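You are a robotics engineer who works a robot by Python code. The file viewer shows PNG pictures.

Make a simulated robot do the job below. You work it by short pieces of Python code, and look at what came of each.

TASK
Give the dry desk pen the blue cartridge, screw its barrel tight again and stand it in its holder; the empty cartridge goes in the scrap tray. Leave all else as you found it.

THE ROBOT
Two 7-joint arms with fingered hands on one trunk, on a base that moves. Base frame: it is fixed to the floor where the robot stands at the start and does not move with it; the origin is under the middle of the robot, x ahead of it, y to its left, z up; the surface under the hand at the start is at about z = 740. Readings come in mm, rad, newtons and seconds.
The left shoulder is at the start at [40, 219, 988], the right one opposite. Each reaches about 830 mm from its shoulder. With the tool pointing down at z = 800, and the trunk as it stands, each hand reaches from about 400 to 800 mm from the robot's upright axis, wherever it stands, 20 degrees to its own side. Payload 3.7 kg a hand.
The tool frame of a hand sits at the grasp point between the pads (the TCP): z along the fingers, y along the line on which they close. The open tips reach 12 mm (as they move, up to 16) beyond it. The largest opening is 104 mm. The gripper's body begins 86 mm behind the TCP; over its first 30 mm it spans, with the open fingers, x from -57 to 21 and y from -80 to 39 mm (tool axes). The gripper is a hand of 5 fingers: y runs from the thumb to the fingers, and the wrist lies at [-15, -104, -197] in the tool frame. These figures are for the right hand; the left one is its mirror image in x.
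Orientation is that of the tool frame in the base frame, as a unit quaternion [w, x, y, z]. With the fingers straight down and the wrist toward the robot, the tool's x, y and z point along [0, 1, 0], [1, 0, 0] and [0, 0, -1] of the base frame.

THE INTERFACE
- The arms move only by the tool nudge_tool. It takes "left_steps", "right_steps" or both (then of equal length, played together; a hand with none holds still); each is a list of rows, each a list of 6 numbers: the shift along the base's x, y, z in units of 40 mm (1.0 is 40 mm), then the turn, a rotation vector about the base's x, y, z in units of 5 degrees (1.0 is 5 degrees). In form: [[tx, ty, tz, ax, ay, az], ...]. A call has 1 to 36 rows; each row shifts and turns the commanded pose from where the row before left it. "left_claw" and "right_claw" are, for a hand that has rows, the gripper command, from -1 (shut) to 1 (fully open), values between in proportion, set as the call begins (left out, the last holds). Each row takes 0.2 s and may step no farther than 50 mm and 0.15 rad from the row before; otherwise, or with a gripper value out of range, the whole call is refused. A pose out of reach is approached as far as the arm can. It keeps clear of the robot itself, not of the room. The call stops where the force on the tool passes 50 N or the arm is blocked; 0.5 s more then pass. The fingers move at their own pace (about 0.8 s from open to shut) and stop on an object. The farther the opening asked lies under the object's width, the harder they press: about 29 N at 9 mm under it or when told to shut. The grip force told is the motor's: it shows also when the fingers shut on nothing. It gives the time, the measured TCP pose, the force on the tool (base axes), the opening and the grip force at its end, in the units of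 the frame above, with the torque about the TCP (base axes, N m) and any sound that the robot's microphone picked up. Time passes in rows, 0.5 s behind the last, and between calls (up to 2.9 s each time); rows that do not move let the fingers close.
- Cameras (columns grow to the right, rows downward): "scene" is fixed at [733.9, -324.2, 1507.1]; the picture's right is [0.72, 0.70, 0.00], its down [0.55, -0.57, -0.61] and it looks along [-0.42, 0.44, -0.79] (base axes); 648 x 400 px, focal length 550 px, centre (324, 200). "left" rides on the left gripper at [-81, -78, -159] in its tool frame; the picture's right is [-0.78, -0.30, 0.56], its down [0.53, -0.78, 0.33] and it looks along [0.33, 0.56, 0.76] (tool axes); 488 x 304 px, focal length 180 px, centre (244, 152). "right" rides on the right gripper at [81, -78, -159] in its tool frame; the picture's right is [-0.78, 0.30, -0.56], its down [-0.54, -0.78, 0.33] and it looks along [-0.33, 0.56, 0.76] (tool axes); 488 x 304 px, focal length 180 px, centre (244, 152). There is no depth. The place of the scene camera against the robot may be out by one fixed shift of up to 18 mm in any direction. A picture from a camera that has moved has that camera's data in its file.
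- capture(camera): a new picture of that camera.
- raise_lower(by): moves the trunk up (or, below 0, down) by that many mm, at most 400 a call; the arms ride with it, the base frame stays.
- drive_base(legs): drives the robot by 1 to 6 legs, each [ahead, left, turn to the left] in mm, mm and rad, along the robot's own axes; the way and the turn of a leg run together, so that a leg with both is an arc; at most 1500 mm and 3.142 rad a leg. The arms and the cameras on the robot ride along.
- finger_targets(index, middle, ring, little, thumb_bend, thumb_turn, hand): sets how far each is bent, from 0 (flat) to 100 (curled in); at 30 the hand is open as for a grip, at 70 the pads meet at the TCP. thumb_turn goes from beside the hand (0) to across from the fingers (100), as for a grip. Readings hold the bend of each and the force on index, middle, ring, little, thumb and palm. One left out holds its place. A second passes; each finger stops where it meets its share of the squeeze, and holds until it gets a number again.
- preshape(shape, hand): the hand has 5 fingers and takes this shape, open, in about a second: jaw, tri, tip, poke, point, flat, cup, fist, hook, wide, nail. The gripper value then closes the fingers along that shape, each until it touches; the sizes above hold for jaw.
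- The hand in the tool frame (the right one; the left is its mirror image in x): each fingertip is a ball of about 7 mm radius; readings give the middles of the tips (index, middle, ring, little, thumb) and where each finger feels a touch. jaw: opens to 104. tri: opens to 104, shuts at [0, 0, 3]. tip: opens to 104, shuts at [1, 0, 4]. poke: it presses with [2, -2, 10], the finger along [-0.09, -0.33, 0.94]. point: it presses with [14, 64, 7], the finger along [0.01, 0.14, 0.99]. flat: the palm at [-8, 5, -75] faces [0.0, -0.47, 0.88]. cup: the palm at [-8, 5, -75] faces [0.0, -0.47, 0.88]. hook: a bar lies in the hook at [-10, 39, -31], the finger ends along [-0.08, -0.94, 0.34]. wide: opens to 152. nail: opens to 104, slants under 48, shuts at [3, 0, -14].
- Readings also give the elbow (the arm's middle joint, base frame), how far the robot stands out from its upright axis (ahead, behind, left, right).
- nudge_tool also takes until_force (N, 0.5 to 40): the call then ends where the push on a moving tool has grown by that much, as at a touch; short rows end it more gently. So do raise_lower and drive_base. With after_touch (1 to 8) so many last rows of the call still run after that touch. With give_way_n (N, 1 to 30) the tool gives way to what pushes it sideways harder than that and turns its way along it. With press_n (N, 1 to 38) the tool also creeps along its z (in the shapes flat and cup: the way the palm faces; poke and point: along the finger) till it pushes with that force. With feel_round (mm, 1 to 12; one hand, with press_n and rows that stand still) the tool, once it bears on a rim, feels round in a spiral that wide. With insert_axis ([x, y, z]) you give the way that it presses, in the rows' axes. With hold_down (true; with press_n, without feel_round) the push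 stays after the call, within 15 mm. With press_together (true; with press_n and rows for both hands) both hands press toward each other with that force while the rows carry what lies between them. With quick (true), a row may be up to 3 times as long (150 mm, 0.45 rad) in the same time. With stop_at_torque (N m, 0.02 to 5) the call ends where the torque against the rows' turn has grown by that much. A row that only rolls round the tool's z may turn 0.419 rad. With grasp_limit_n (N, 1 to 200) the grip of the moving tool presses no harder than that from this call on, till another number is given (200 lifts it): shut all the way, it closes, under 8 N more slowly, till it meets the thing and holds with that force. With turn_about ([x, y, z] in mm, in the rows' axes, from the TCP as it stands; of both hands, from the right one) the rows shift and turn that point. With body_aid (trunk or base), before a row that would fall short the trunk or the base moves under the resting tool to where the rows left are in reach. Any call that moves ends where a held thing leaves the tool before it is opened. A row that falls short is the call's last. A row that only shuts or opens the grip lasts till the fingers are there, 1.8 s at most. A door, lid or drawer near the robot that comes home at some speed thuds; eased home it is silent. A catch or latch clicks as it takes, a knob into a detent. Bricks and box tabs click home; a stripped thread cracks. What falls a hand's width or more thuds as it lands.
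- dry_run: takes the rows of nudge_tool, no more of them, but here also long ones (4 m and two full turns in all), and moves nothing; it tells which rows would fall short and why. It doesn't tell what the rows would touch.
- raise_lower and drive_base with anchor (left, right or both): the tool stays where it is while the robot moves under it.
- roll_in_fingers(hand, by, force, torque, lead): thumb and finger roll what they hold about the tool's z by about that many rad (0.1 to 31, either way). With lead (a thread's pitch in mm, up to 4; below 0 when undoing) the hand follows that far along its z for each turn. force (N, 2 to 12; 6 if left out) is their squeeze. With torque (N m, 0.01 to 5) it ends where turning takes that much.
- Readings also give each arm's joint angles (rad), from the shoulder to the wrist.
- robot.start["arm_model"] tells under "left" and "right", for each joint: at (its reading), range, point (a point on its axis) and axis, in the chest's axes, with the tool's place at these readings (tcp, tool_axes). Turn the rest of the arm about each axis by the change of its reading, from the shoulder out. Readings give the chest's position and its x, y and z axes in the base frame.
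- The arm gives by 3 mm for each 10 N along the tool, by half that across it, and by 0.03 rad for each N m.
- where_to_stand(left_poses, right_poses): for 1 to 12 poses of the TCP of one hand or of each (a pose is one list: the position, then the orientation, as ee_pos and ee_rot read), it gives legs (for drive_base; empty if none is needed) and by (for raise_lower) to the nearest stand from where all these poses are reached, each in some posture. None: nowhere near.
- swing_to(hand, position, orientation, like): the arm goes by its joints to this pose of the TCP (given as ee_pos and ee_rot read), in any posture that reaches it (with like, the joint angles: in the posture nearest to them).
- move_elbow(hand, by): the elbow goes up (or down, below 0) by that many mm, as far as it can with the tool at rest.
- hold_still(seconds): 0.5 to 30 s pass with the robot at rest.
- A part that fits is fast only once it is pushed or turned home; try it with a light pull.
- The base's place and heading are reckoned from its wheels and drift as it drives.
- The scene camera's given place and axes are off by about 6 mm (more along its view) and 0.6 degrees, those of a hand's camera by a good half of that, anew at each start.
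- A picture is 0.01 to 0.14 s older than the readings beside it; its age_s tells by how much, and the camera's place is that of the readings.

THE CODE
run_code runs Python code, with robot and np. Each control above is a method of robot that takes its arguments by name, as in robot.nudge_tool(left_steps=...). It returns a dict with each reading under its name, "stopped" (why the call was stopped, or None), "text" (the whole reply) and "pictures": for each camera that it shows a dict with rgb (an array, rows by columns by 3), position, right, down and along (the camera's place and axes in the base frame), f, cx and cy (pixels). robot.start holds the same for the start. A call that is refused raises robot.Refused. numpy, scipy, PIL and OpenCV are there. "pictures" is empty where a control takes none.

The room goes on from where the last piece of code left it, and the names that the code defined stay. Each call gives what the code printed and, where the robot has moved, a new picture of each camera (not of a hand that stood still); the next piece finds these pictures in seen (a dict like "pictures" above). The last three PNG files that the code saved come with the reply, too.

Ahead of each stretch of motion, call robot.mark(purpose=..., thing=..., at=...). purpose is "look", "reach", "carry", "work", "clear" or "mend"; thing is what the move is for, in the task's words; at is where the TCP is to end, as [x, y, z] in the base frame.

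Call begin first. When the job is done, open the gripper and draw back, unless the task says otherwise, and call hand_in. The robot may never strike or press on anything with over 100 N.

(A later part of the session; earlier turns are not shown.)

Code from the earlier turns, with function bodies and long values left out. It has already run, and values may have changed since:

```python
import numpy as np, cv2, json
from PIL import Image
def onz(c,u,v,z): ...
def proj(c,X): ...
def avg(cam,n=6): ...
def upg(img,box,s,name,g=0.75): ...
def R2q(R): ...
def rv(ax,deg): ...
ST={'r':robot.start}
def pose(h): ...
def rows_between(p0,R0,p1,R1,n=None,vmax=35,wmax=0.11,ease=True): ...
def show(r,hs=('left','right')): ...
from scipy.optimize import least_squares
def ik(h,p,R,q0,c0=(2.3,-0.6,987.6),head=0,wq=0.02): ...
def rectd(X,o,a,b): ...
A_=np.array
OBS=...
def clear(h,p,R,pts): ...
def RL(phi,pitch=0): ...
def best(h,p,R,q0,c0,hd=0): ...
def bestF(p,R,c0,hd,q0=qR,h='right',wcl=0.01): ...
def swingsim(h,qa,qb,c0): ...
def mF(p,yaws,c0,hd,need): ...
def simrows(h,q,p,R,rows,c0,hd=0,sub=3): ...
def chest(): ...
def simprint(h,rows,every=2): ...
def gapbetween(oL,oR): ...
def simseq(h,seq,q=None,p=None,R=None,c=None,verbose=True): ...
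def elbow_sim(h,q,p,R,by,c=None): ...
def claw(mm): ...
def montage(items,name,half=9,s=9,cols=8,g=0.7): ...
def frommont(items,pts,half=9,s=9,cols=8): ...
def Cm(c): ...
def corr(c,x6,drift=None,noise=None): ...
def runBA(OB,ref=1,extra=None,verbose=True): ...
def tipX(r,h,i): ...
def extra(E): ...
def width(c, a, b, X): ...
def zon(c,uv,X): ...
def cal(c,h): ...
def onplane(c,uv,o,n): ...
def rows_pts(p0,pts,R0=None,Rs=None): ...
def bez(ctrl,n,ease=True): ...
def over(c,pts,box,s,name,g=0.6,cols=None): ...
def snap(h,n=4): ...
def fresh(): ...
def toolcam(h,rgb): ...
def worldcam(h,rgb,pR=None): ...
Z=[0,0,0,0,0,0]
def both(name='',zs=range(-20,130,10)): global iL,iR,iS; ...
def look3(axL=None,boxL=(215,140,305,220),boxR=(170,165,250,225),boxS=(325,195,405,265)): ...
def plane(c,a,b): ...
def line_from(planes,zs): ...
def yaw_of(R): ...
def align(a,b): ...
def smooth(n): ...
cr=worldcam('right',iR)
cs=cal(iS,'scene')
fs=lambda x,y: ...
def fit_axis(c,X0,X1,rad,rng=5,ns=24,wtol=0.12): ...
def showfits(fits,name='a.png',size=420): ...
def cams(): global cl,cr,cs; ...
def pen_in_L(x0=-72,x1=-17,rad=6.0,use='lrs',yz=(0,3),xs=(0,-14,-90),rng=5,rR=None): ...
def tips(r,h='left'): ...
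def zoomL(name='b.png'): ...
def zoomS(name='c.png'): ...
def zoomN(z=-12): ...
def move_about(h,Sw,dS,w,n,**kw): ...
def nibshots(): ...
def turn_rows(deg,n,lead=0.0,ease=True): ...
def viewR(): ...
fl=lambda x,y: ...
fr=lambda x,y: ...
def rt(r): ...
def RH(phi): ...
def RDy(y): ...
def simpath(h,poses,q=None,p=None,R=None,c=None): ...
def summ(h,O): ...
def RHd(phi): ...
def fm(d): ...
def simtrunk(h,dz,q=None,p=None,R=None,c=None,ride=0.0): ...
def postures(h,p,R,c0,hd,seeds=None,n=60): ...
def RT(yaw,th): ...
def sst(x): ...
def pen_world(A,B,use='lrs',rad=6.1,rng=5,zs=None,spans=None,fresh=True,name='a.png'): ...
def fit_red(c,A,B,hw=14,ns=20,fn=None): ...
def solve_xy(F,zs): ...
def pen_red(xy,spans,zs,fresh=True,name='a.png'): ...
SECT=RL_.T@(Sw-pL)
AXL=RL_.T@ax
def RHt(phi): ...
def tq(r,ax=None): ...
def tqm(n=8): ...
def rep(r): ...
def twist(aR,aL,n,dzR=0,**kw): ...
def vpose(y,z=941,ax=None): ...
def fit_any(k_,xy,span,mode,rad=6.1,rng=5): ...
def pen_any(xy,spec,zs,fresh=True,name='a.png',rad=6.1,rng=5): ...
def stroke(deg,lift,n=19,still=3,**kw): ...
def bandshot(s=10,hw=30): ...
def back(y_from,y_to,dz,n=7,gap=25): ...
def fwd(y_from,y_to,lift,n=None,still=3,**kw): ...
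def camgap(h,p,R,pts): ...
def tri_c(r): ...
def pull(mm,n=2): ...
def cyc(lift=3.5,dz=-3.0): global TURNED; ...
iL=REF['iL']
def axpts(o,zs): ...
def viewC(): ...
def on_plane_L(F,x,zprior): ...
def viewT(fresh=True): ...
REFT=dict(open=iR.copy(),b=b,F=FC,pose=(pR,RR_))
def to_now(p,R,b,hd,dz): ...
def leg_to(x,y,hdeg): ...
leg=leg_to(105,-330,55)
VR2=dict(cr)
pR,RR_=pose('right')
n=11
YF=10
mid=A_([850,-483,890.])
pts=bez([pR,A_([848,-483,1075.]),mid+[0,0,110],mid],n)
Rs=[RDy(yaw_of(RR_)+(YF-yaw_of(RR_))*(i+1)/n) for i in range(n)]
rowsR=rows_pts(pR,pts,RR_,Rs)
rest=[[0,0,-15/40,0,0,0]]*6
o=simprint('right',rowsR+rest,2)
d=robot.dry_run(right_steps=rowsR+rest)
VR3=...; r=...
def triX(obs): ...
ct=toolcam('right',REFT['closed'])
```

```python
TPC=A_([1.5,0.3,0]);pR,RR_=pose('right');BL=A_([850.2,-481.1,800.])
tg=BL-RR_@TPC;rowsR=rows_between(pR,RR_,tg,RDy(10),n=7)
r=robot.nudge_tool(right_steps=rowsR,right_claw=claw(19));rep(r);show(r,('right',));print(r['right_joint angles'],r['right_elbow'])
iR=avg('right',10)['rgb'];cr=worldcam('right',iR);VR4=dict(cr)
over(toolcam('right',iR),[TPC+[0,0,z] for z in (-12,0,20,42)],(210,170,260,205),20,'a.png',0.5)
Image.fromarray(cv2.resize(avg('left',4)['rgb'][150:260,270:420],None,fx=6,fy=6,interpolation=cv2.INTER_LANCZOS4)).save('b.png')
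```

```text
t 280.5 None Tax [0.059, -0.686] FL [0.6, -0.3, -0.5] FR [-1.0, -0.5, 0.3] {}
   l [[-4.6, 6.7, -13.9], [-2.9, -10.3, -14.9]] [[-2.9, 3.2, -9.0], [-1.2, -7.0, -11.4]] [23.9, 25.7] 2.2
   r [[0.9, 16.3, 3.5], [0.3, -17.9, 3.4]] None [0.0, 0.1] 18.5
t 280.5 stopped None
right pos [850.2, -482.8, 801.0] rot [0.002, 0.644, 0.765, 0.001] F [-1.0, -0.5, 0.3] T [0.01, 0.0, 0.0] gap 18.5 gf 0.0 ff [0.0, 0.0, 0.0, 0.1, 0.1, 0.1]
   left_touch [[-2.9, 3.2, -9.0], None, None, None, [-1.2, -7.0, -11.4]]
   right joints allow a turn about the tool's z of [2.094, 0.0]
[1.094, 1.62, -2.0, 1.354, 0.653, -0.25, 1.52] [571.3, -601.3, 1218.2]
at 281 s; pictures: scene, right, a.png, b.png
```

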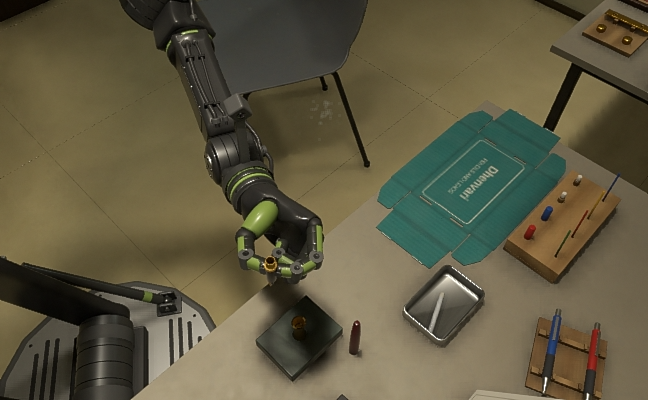

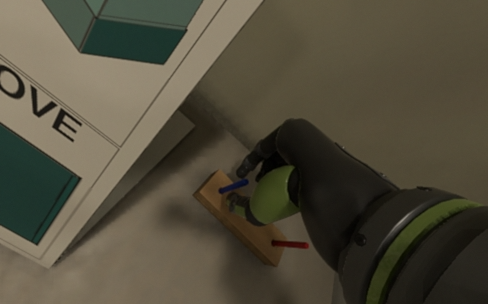

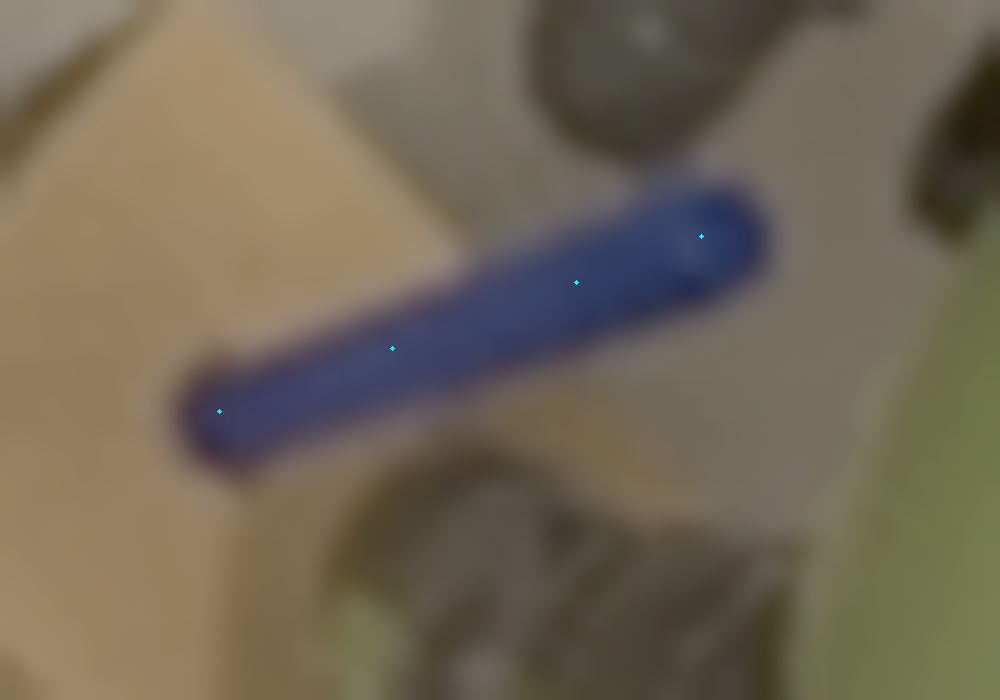

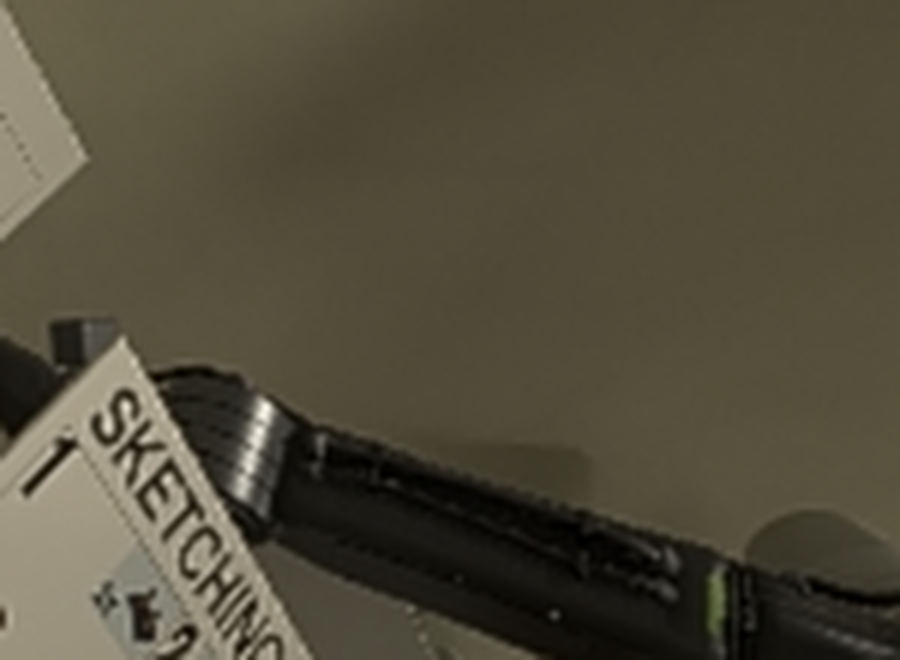

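```python
pR,RR_=pose('right')
for nm,a,b,c_ in [('foot',(181.9,195.4),(195.6,200.4),(221.4,190.8)),('top',(188.9,192.2),(208.7,195.3),(245.5,182.05))]:
    X,e=triX([(VR3,A_(b)),(VR4,A_(c_))]);print(nm,X,e,(RR_.T@(X-pR)).round(1))
for z in (811,812,813): print(z,(RR_.T@(onz(VR4,245.5,182.05,z)-pR)).round(1))
b=RR_.T@(onz(VR4,245.5,182.05,812)-pR);X,e=triX([(VR3,A_((208.7,195.3))),(VR4,A_((245.5,182.05)))]);b=(b+RR_.T@(X-pR))/2;print(b)
rows=[Z]*5
if abs(b[0]-1.5)>0.7:
    r=robot.nudge_tool(right_steps=[list(RR_@[b[0]-1.5,0,0]/40)+[0,0,0]]);ST['r']=r
r=robot.nudge_tool(right_steps=rows,right_claw=-1,grasp_limit_n=10);rep(r);print(r.get('right_mean force'),r['right_finger_force'])
iR=avg('right',8)['rgb'];over(toolcam('right',iR),[TPC+[0,0,z] for z in (-12,0,20,42)],(210,170,260,205),20,'a.png',0.5)
```

```text
foot [ 847.9 -480.   764.9] [ 0.04  0.11 -0.03 -0.09] [ 3.2 -1.9 36.1]
top [ 848.3 -480.2  816.4] [ 0.08  0.24 -0.06 -0.18] [  2.9  -1.4 -15.4]
811 [ -0.2   1.4 -10. ]
812 [  0.4   0.9 -11. ]
813 [  0.9   0.4 -12. ]
[  1.61237123  -0.23713281 -13.20396296]
t 282.5 None Tax [0.244, 0.267] FL [1.3, 1.1, -0.3] FR [1.3, -1.1, 0.4] {}
   l [[-4.6, 6.7, -13.9], [-2.9, -10.3, -14.9]] [[-2.5, 3.0, -9.6], [-1.9, -6.6, -10.2]] [24.0, 25.2] 2.2
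   r [[1.5, 5.8, 3.6], [0.7, -9.1, 3.1]] [[4.9, 1.8, 4.3], [3.8, -4.1, 3.0]] [4.0, 4.2] 0.0
[0.03, -0.18, 0.18] 4.6
at 283 s; pictures: scene, right, a.png
```

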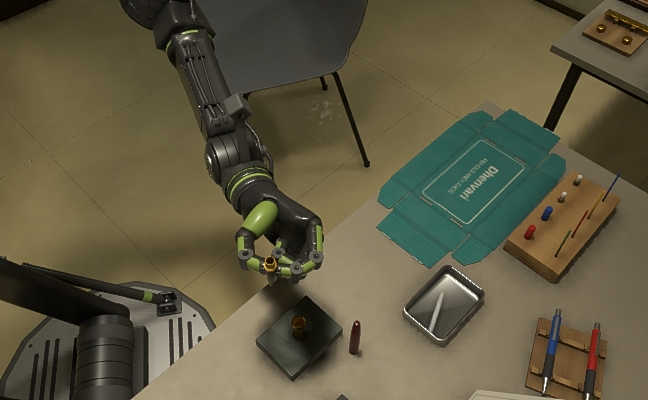

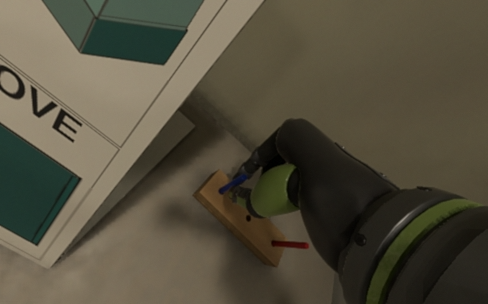

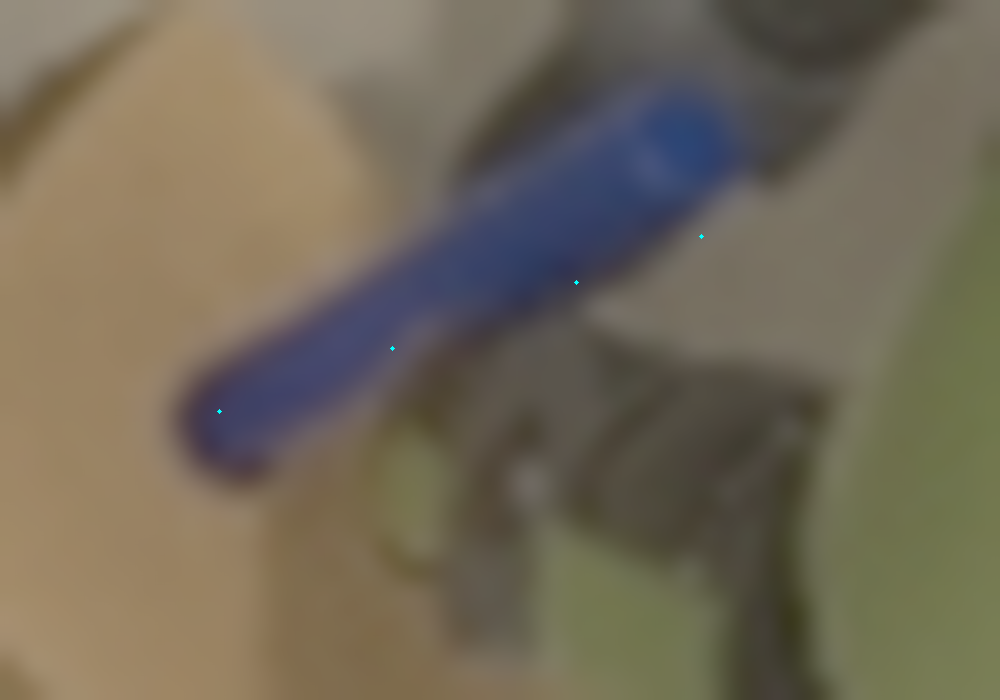

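```python
robot.mark(purpose="mend",thing="blue cartridge",at=[849.,-483.,786.])
r=robot.nudge_tool(right_steps=[Z],right_claw=claw(26));rep(r)
r=robot.preshape(shape='nail',hand='right');rep(r);print(r['right_ee_pos'],r['right_fingertips'])
iR=avg('right',8)['rgb'];VR5=worldcam('right',iR);over(toolcam('right',iR),[TPC+[0,0,z] for z in (-12,0,20,42)],(210,170,260,205),20,'a.png',0.5)
```

```text
t 284.0 None Tax [-0.114, -0.169] FL [-0.6, -0.1, 0.2] FR [0.1, -0.6, -0.8] {}
   l [[-4.6, 6.7, -13.9], [-2.9, -10.3, -14.9]] [[-2.3, 3.4, -8.9], [-2.1, -6.9, -11.0]] [23.9, 25.2] 2.2
   r [[0.2, 20.1, 3.9], [-0.5, -21.1, 2.9]] None [0.0, 0.1] 27.4
t 284.9 None Tax [-0.107, 0.297] FL [-0.7, 0.2, 0.2] FR [0.2, 0.5, 0.8] {}
   l [[-4.6, 6.7, -13.9], [-2.9, -10.3, -14.9]] [[-1.7, 3.4, -9.2], [-1.6, -6.6, -10.6]] [23.9, 25.2] 2.2
   r [[0.1, 57.9, 2.7], [0.9, -59.8, 2.3]] None [0.0, 0.0] 98.5
[850.3, -482.5, 801.1] [[0.1, 57.9, 2.7], [-7.3, -3.6, -46.8], [-25.5, -6.9, -55.4], [-35.6, -8.1, -61.2], [0.9, -59.8, 2.3]]
at 285 s; pictures: scene, right, a.png
```

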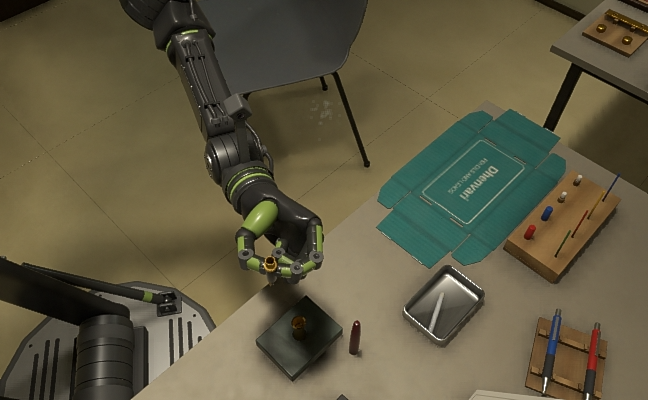

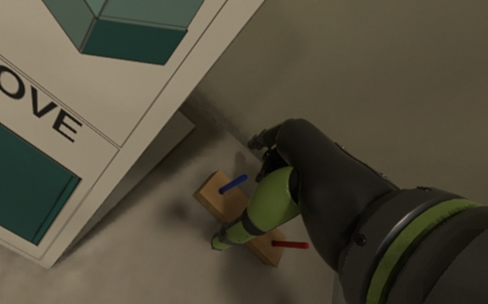

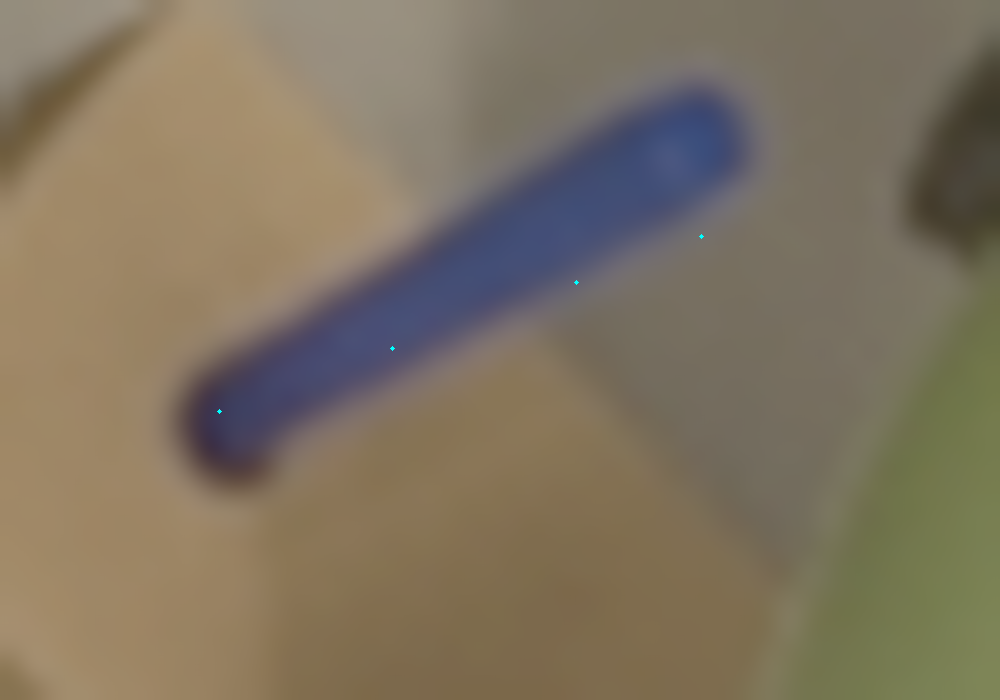

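```python
pR,RR_=pose('right');ZT=815.7
Xt=onz(VR5,244.6,177.0,ZT);Xf=onz(VR5,221.6,191.3,764.0);print(Xt.round(1),Xf.round(1),(RR_.T@(Xt-pR)).round(1),(RR_.T@(Xf-pR)).round(1))
ZG=801.;Xg=Xf+(Xt-Xf)*(ZG-764)/(ZT-764)
NPC=A_([4.4,-1.0,-13.5]);tg=Xg-RR_@NPC;print(tg,tg-pR)
robot.mark(purpose="reach",thing="blue cartridge",at=[float(v) for v in tg.round()])
rowsR=rows_between(pR,RR_,tg,RR_,n=4)
r=robot.nudge_tool(right_steps=rowsR,right_claw=claw(17));rep(r);print(r['right_ee_pos'],r['right_elbow'],r['right_fingertips'])
iR=avg('right',10)['rgb'];VR6=worldcam('right',iR);pR,RR_=pose('right');ft=A_(r['right_fingertips'])[[0,4]]
over(VR6,[Xt,Xg,Xf]+[pR+RR_@(t+[1.3,0.3,0]) for t in ft],(215,155,275,205),17,'a.png',0.5,cols=[(0,255,255)]*3+[(255,255,0)]*2)
```

```text
[ 852.7 -476.9  815.7] [ 848.1 -480.7  764. ] [  5.1   3.4 -14.6] [ 2.2 -2.  37.1]
[ 853.19078425 -482.12546839  787.51203821] [  2.89078425   0.37453161 -13.58796179]
t 286.2 None Tax [0.119, 0.037] FL [0.6, -0.3, -1.2] FR [-0.4, 0.8, -0.1] {}
   l [[-4.6, 6.7, -13.9], [-2.9, -10.3, -14.9]] [[-1.8, 3.6, -9.1], [-1.9, -6.3, -10.5]] [23.9, 25.3] 2.2
   r [[3.0, 18.9, -12.6], [1.8, -18.6, -14.3]] None [0.0, 0.0] 28.7
[851.4, -482.7, 786.7] [579.0, -590.3, 1214.9] [[3.0, 18.9, -12.6], [-7.3, -3.6, -46.8], [-25.5, -6.9, -55.4], [-35.6, -8.1, -61.2], [1.8, -18.6, -14.3]]
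at 287 s; pictures: scene, right, a.png
```

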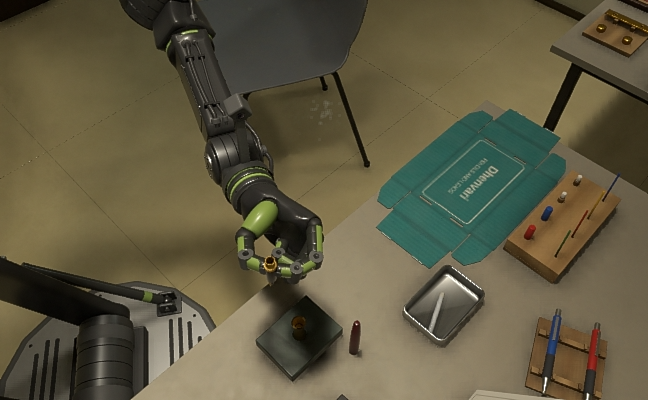

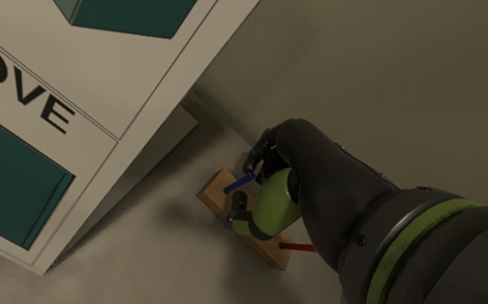

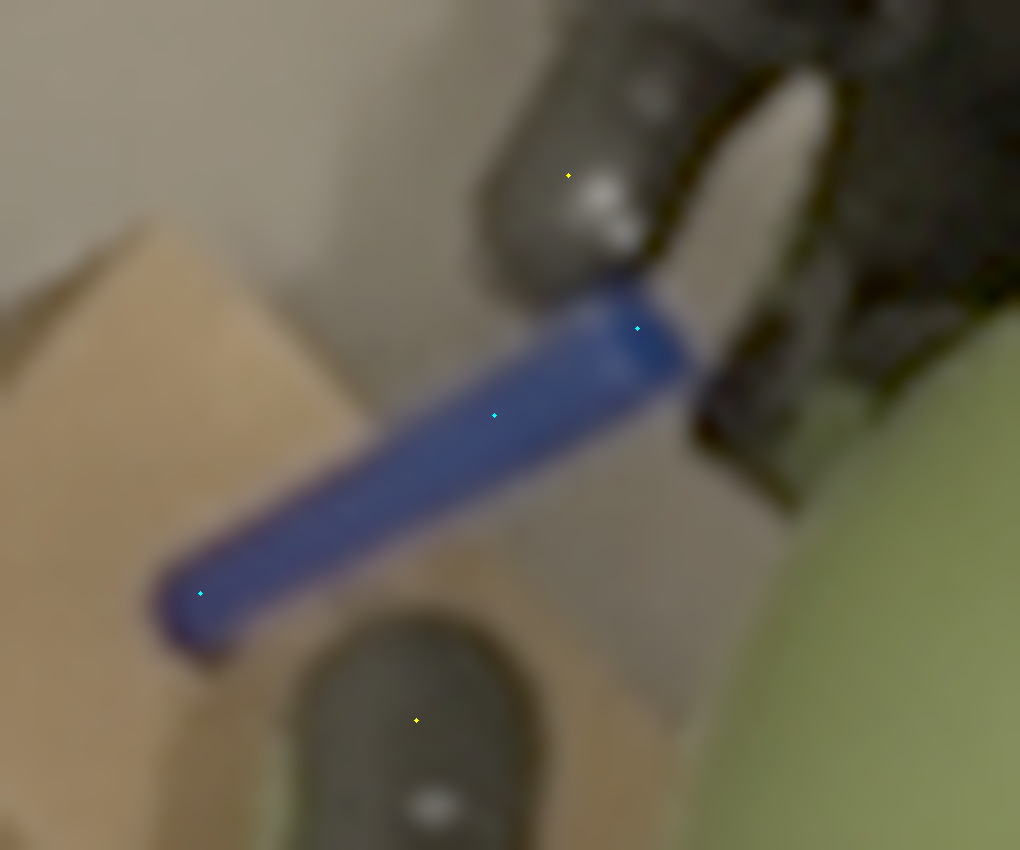

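```python
pR,RR_=pose('right');a=RR_.T@(onz(VR6,252.06,175.0,ZT-0.4)-pR);b=RR_.T@(onz(VR6,227.06,190.8,763.6)-pR);g=b+(a-b)*(-13.5-b[2])/(a[2]-b[2]);print(a.round(1),b.round(1),g.round(1))
dc=RR_@[g[0]-NPC[0],g[1]-NPC[1],0];print(dc)
if np.linalg.norm(dc)>1.0:
    r=robot.nudge_tool(right_steps=[list(dc/40)+[0,0,0]]);rep(r)
r=robot.nudge_tool(right_steps=[Z]*5,right_claw=-1,grasp_limit_n=9);rep(r);print(r.get('right_mean force'),r['right_finger_force'],r['right_ee_pos'])
def viewN(name='a.png'):
    global iR
    iR=avg('right',8)['rgb'];ft=A_(ST['r']['right_fingertips'])[[0,4]]
    over(toolcam('right',iR),[A_([NPC[0],NPC[1],z]) for z in (-28,-13.5,0,20,40)]+[t+[1.3,0.3,0] for t in ft],(215,155,275,205),17,name,0.5,cols=[(0,255,255)]*5+[(255,255,0)]*2)
viewN()
```

```text
[  5.4   1.8 -28.6] [ 1.7 -3.6 23.1] [  4.3   0.2 -13.5]
[1.20219853 0.13019771 0.0050912 ]
t 287.2 None Tax [0.065, -0.041] FL [0.5, 0.9, 0.4] FR [-0.2, 0.2, -0.1] {}
   l [[-4.6, 6.7, -13.9], [-2.9, -10.3, -14.9]] [[-2.1, 2.6, -8.8], [-1.2, -6.7, -10.4]] [23.8, 25.2] 2.2
   r [[2.9, 14.7, -14.4], [4.1, -15.5, -14.8]] None [0.1, 0.0] 17.0
t 289.1 None Tax [0.082, 0.468] FL [0.4, -0.6, 0.4] FR [0.6, 0.6, -0.5] {}
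   l [[-4.6, 6.7, -13.9], [-2.9, -10.3, -14.9]] [[-2.0, 2.3, -8.7], [-2.1, -7.2, -11.2]] [23.9, 25.2] 2.2
   r [[3.9, 6.2, -13.1], [1.8, -10.9, -14.8]] [[4.4, 1.3, -13.6], [3.1, -6.1, -14.3]] [3.5, 3.6] 1.7
[0.28, 0.08, 0.09] 3.4 [854.3, -480.7, 787.0]
at 289 s; pictures: scene, right, a.png
```

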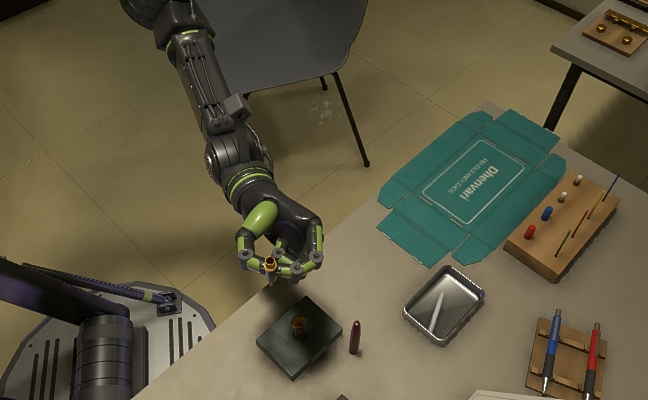

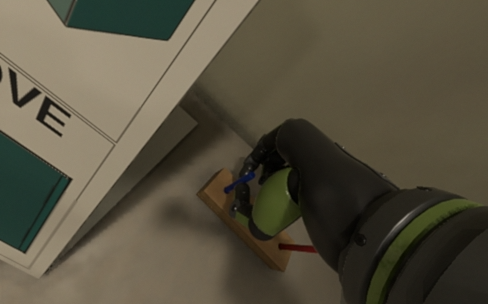

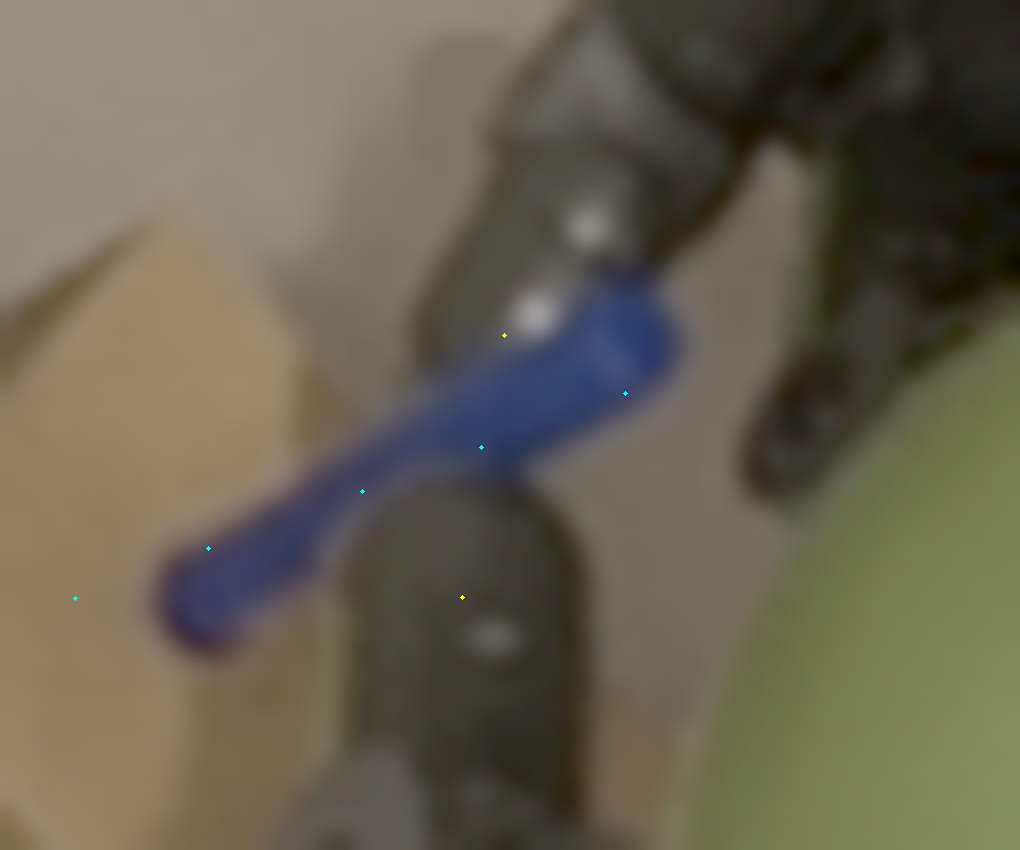

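```python
prev=iR.copy();r=robot.hold_still(seconds=1.2);rep(r);print(r['right_finger_force']);viewN()
d=np.abs(iR.astype(float)-prev)[160:200,220:265].mean(2);print(d.max(),d.mean())
```

```text
t 290.4 None Tax [0.076, 0.518] FL [0.3, 0.4, 1.1] FR [0.7, 0.4, 0.5] {}
   l [[-4.6, 6.7, -13.9], [-2.9, -10.3, -14.9]] [[-1.6, 2.2, -8.9], [-1.5, -6.6, -11.3]] [23.9, 25.2] 2.2
   r [[3.9, 6.2, -13.1], [2.8, -12.4, -15.1]] [[4.5, 0.9, -13.3], [3.7, -6.4, -14.6]] [3.4, 3.4] 1.7
3.8
34.0 0.9125925925925925
at 290 s; pictures: scene, a.png
```

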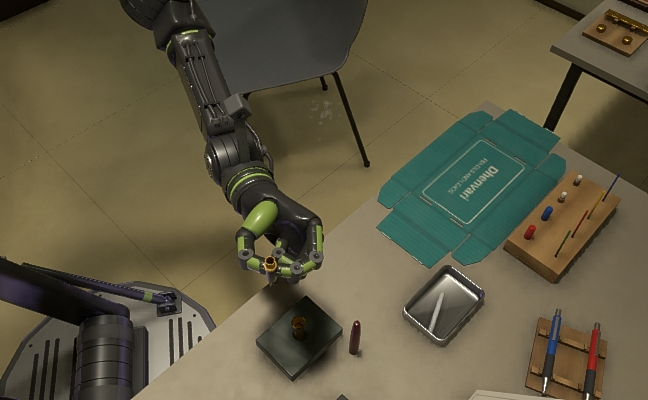

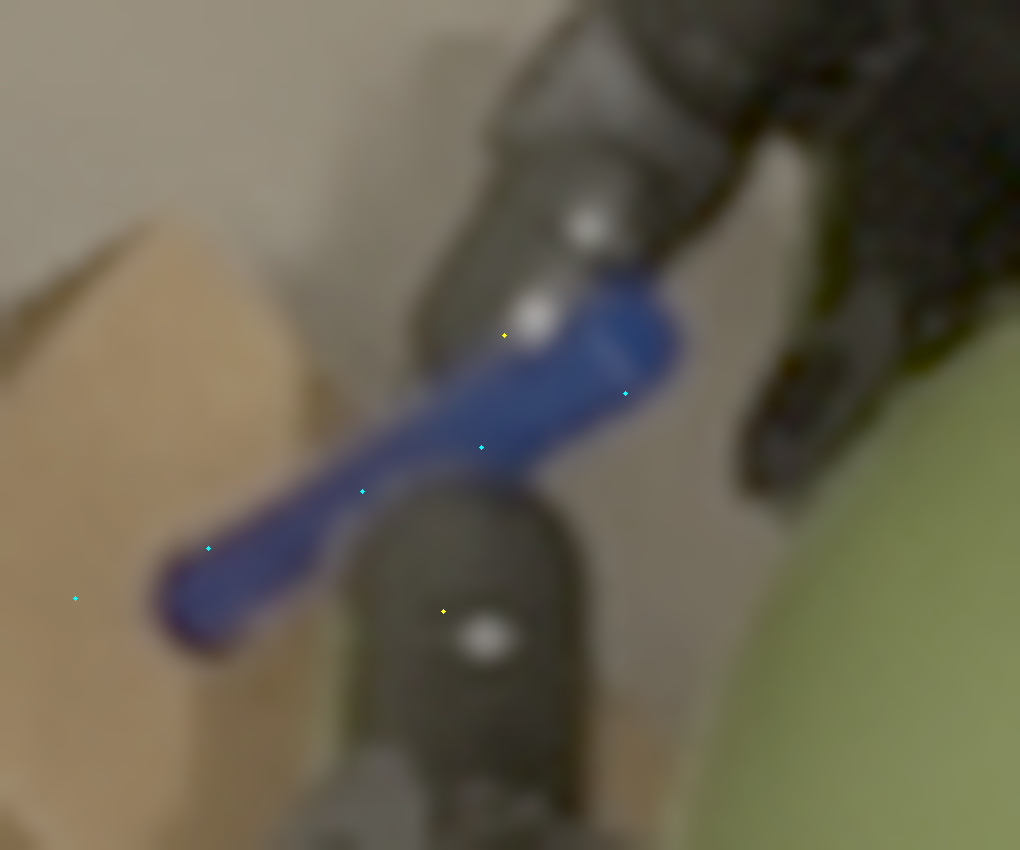

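```python
axc=(Xt-Xf)/np.linalg.norm(Xt-Xf);print(axc)
robot.mark(purpose="carry",thing="blue cartridge",at=[560.,-150.,1060.])
def blue_line(rgb,box=(205,160,265,205)):
    x0,y0,x1,y1=box;im=np.sqrt(rgb[y0:y1,x0:x1].astype(float));b=np.clip(im[...,2]-im[...,0]-0.3,0,None);Y,X=np.mgrid[y0:y1,x0:x1]+0.5
    top=b*(X>246);return np.round([(top*X).sum()/top.sum(),(top*Y).sum()/top.sum()],2)
print(blue_line(iR))
d=axc*10+[-0.6,-0.5,0]
r=robot.nudge_tool(right_steps=[list(d*k/40)+[0,0,0] for k in (0.2,0.4,0.4)]+[Z,Z]);rep(r);print(r['right_finger_force'],r.get('right_mean force'));viewN();print(blue_line(iR))
r=robot.hold_still(seconds=1.0);rep(r);viewN('b.png');print(blue_line(iR))
```

```text
[0.08790327 0.07340789 0.9934205 ]
[250.1  176.42]
t 291.4 None Tax [-0.036, -0.329] FL [-0.3, 0.5, -0.5] FR [-0.3, -0.5, -0.1] {}
   l [[-4.6, 6.7, -13.9], [-2.9, -10.3, -14.9]] [[-1.5, 3.7, -9.3], [-0.9, -7.1, -10.8]] [23.9, 24.7] 2.2
   r [[3.9, 6.2, -13.1], [2.8, -12.4, -15.1]] [[5.0, 1.0, -13.6], [3.6, -6.0, -14.2]] [3.4, 3.4] 1.7
4.0 [0.11, -0.27, -0.19]
[250.04 176.52]
t 292.4 None Tax [-0.118, 0.158] FL [-0.7, 0.1, -0.9] FR [0.4, -0.1, 0.3] {}
   l [[-4.6, 6.7, -13.9], [-2.9, -10.3, -14.9]] [[-2.2, 3.2, -8.7], [-1.6, -7.0, -11.4]] [23.9, 24.7] 2.2
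   r [[3.9, 6.2, -13.1], [2.8, -12.4, -15.1]] [[5.4, 1.1, -12.9], [3.4, -6.8, -14.3]] [3.4, 3.5] 1.7
[250.09 176.41]
at 292 s; pictures: scene, right, a.png, b.png
```

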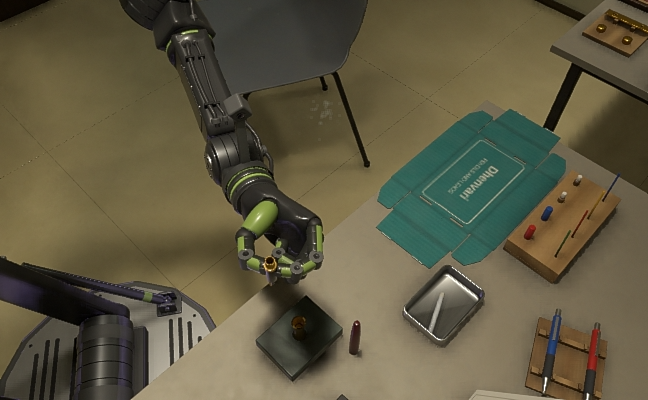

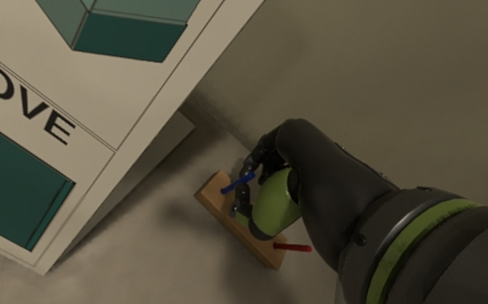

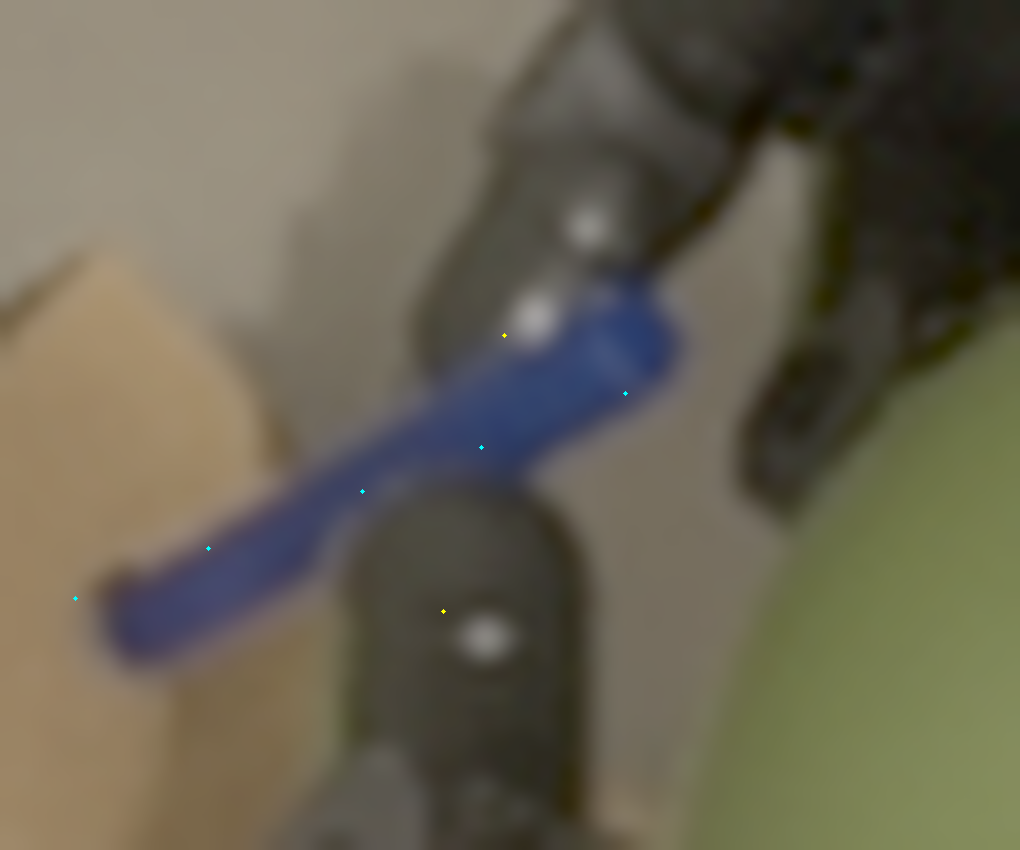

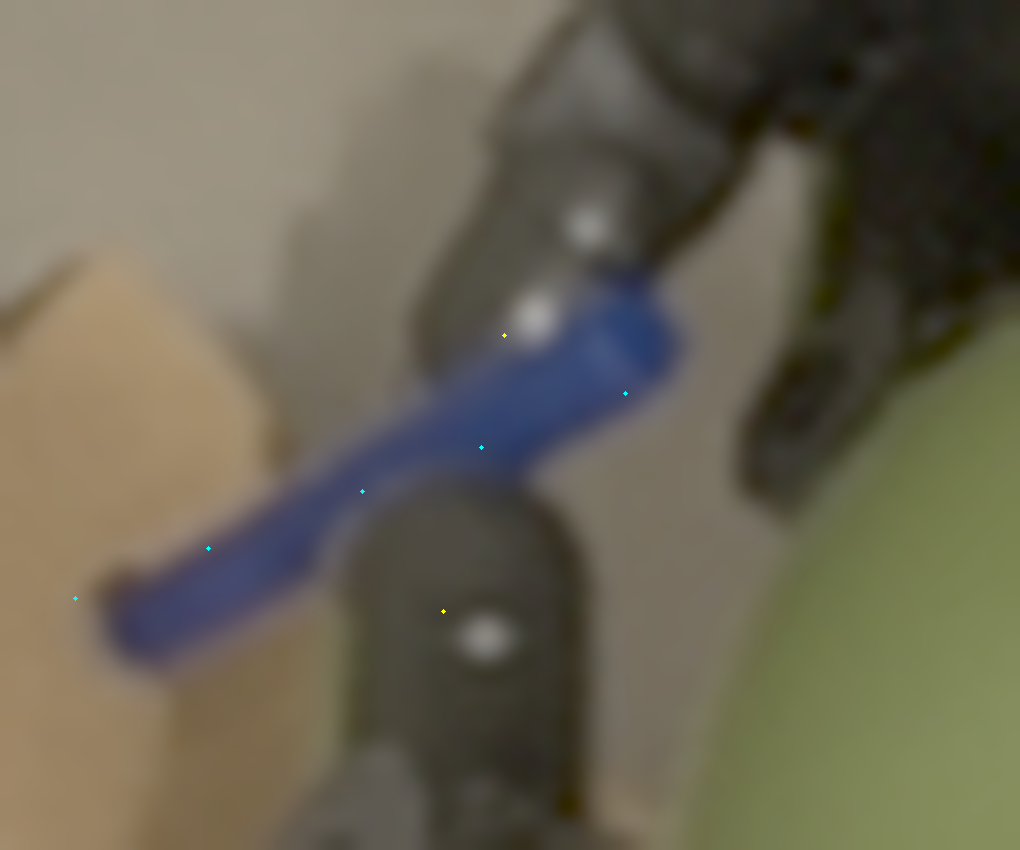

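```python
pR,RR_=pose('right');pL,RL_=pose('left');Sw=pL+RL_@SECT;print(Sw,RL_@AXL)
p1=[pR+axc*k for k in (5,14,27)]
endp=A_([Sw[0]+2,Sw[1]-2,1082.]);n=30
p2=bez([p1[-1],p1[-1]+[0,0,330],A_([850,-480,1150.]),A_([700,-330,1110.]),A_([560,-190,1105.]),endp],n,ease=False)
# ease both ends
L=np.r_[0,np.cumsum(np.linalg.norm(np.diff(A_([p1[-1]]+p2),axis=0),axis=1))];wt=np.ones(n);wt[:2]=[.7,.9];wt[-4:]=[.85,.65,.45,.25];s=np.cumsum(wt)/wt.sum()*L[-1]
PP=A_([p1[-1]]+p2);p2=[A_([np.interp(k,L,PP[:,j]) for j in range(3)]) for k in s]
Rs=[RR_]*3+[rv('z',90*sst((i+1-9)/(n-9)))@RR_ for i in range(n)]
rowsR=rows_pts(pR,p1+p2,RR_,Rs);print(len(rowsR),np.linalg.norm(A_(rowsR)[:,:3],axis=1).max()*40,np.linalg.norm(A_(rowsR)[:,3:],axis=1).max())
oR=simprint('right',rowsR,2)
print('cartridge tip to cards',[int(min(rectd(A_([p_+[0,0,-45]]),*OBS[k_]).min() for k_ in ('sk','ct'))) for p_ in p2])
qL=ik('left',pL,RL_,ST['r']['left_joint angles'],*chest());print(gapbetween([(None,0,qL[2],pL,RL_)]*len(oR),oR)[-6:])
print(robot.dry_run(right_steps=rowsR)['text'])
```

```text
[ 503.27110551 -136.88838868  990.39897804] [0.03062965 0.04924721 0.99831685]
33 26.24035152482334 1.2847424684159359
0 [ 853. -481.  803.] [ 1.09  1.6  -1.99  1.33  0.7  -0.25  1.48] m 0.57 e 0.0 elb [ 575. -599. 1218.] wr [ 752. -513.  999.] cl 20 low 781
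2 [ 855. -480.  825.] [ 1.1   1.66 -1.93  1.38  0.85 -0.3   1.28] m 0.64 e 0.0 elb [ 568. -610. 1226.] wr [ 754. -512. 1021.] cl 18 low 803
4 [ 855. -480.  867.] [ 1.12  1.75 -1.8   1.47  1.02 -0.4   1.05] m 0.76 e 0.0 elb [ 552. -630. 1241.] wr [ 754. -512. 1063.] cl 18 low 845
6 [ 855. -479.  919.] [ 1.14  1.84 -1.66  1.55  1.15 -0.54  0.87] m 0.72 e 0.0 elb [ 533. -648. 1254.] wr [ 753. -511. 1116.] cl 18 low 897
8 [ 853. -478.  972.] [ 1.17  1.91 -1.53  1.61  1.24 -0.69  0.75] m 0.65 e 0.0 elb [ 518. -661. 1264.] wr [ 751. -510. 1168.] cl 20 low 950
10 [ 848. -473. 1023.] [ 1.19  1.96 -1.39  1.65  1.3  -0.85  0.68] m 0.61 e 0.0 elb [ 507. -669. 1269.] wr [ 746. -505. 1220.] cl 25 low 1001
12 [ 834. -461. 1072.] [ 1.21  1.98 -1.24  1.72  1.33 -1.    0.66] m 0.58 e 0.0 elb [ 501. -673. 1273.] wr [ 733. -494. 1269.] cl 39 low 1050
14 [ 806. -434. 1105.] [ 1.22  2.   -1.14  1.82  1.36 -1.11  0.65] m 0.57 e 0.0 elb [ 496. -676. 1275.] wr [ 707. -474. 1302.] cl 67 low 1083
16 [ 769. -398. 1117.] [ 1.24  2.   -1.09  1.95  1.4  -1.15  0.62] m 0.56 e 0.0 elb [ 494. -678. 1275.] wr [ 678. -452. 1314.] cl 103 low 1095
18 [ 732. -361. 1119.] [ 1.26  1.99 -1.07  2.05  1.46 -1.14  0.55] m 0.46 e 0.0 elb [ 497. -676. 1272.] wr [ 652. -431. 1315.] cl 137 low 1097
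20 [ 695. -325. 1116.] [ 1.28  1.96 -1.06  2.13  1.52 -1.12  0.44] m 0.38 e 0.0 elb [ 505. -671. 1267.] wr [ 631. -409. 1313.] cl 113 low 1094
22 [ 658. -288. 1112.] [ 1.29  1.89 -1.06  2.19  1.58 -1.1   0.33] m 0.32 e 0.0 elb [ 521. -659. 1261.] wr [ 614. -385. 1308.] cl 95 low 1090
24 [ 620. -251. 1106.] [ 1.29  1.79 -1.05  2.23  1.63 -1.09  0.23] m 0.28 e 0.0 elb [ 542. -639. 1253.] wr [ 599. -355. 1303.] cl 97 low 1084
26 [ 583. -214. 1100.] [ 1.29  1.66 -1.04  2.26  1.64 -1.11  0.17] m 0.25 e 0.0 elb [ 568. -609. 1242.] wr [ 583. -321. 1297.] cl 120 low 1078
28 [ 546. -178. 1093.] [ 1.29  1.51 -1.03  2.27  1.62 -1.13  0.17] m 0.24 e 0.0 elb [ 594. -568. 1228.] wr [ 563. -283. 1290.] cl 155 low 1071
30 [ 518. -151. 1086.] [ 1.29  1.38 -1.05  2.27  1.58 -1.15  0.17] m 0.24 e 0.0 elb [ 609. -533. 1217.] wr [ 546. -254. 1283.] cl 157 low 1064
32 [ 505. -139. 1082.] [ 1.29  1.32 -1.06  2.27  1.56 -1.16  0.18] m 0.24 e 0.0 elb [ 615. -515. 1211.] wr [ 537. -240. 1279.] cl 152 low 1060
cartridge tip to cards [113, 104, 94, 85, 77, 71, 65, 62, 62, 65, 75, 88, 104, 121, 138, 129, 113, 98, 85, 75, 74, 81, 95, 114, 135, 157, 176, 191, 201, 206]
[88, 72, 61, 54, 51, 50]
every row is in reach
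right fingertips at the last pose, as now bent (base frame): [[500.0, -134.0, 1094.0], [513.0, -141.0, 1137.0], [530.0, -140.0, 1144.0], [542.0, -139.0, 1149.0], [505.0, -151.0, 1096.0]]
at 292 s; pictures: scene
```

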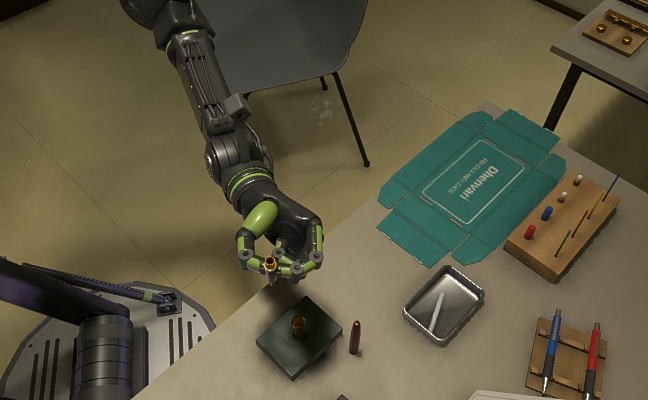

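```python
robot.mark(purpose="carry",thing="blue cartridge",at=[505.,-139.,1035.])
r=robot.nudge_tool(right_steps=rowsR);rep(r);show(r);print(r['right_joint angles'],r['right_elbow'])
cams();print(blue_line(iR));upg(iL,(225,110,345,210),9,'a.png',0.55);upg(iR,(180,150,280,230),11,'b.png',0.55)
uv=proj(cs,Sw+[0,0,30]).astype(int);upg(iS['rgb'],(uv[0]-45,uv[1]-45,uv[0]+45,uv[1]+45),11,'c.png',0.55)
```

```text
t 299.5 None Tax [0.096, -0.016] FL [0.5, 0.1, -0.1] FR [-0.1, 0.1, -0.6] {}
   l [[-4.6, 6.7, -13.9], [-2.9, -10.3, -14.9]] [[-2.4, 3.7, -8.9], [-2.1, -7.2, -11.3]] [23.8, 24.6] 2.2
   r [[3.6, 6.5, -14.3], [2.8, -10.4, -14.0]] [[5.0, 1.0, -13.2], [4.3, -5.8, -14.6]] [3.0, 3.2] 2.2
t 299.5 stopped None
left pos [510.8, -142.4, 989.3] rot [0.672, 0.301, 0.565, -0.372] F [0.5, 0.1, -0.1] T [-0.01, -0.01, 0.01] gap 2.2 gf 24.6 ff [23.8, 0.1, 0.0, 0.1, 24.6, 0.1]
right pos [505.1, -139.4, 1081.9] rot [0.002, -0.086, 0.996, 0.0] F [-0.1, 0.1, -0.6] T [0.01, -0.02, 0.0] gap 2.2 gf 4.3 ff [3.0, 0.0, 0.1, 0.0, 3.2, 0.0]
   left_touch [[-2.4, 3.7, -8.9], None, None, None, [-2.1, -7.2, -11.3]]
   right_touch [[5.0, 1.0, -13.2], None, None, None, [4.3, -5.8, -14.6]]
   right joints allow a turn about the tool's z of [2.443, -3.316]
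[1.395, 1.332, -1.161, 2.278, 1.573, -1.143, 0.192] [613.6, -516.8, 1220.9]
[249.89 175.47]
at 299 s; pictures: scene, right, a.png, b.png, c.png
```

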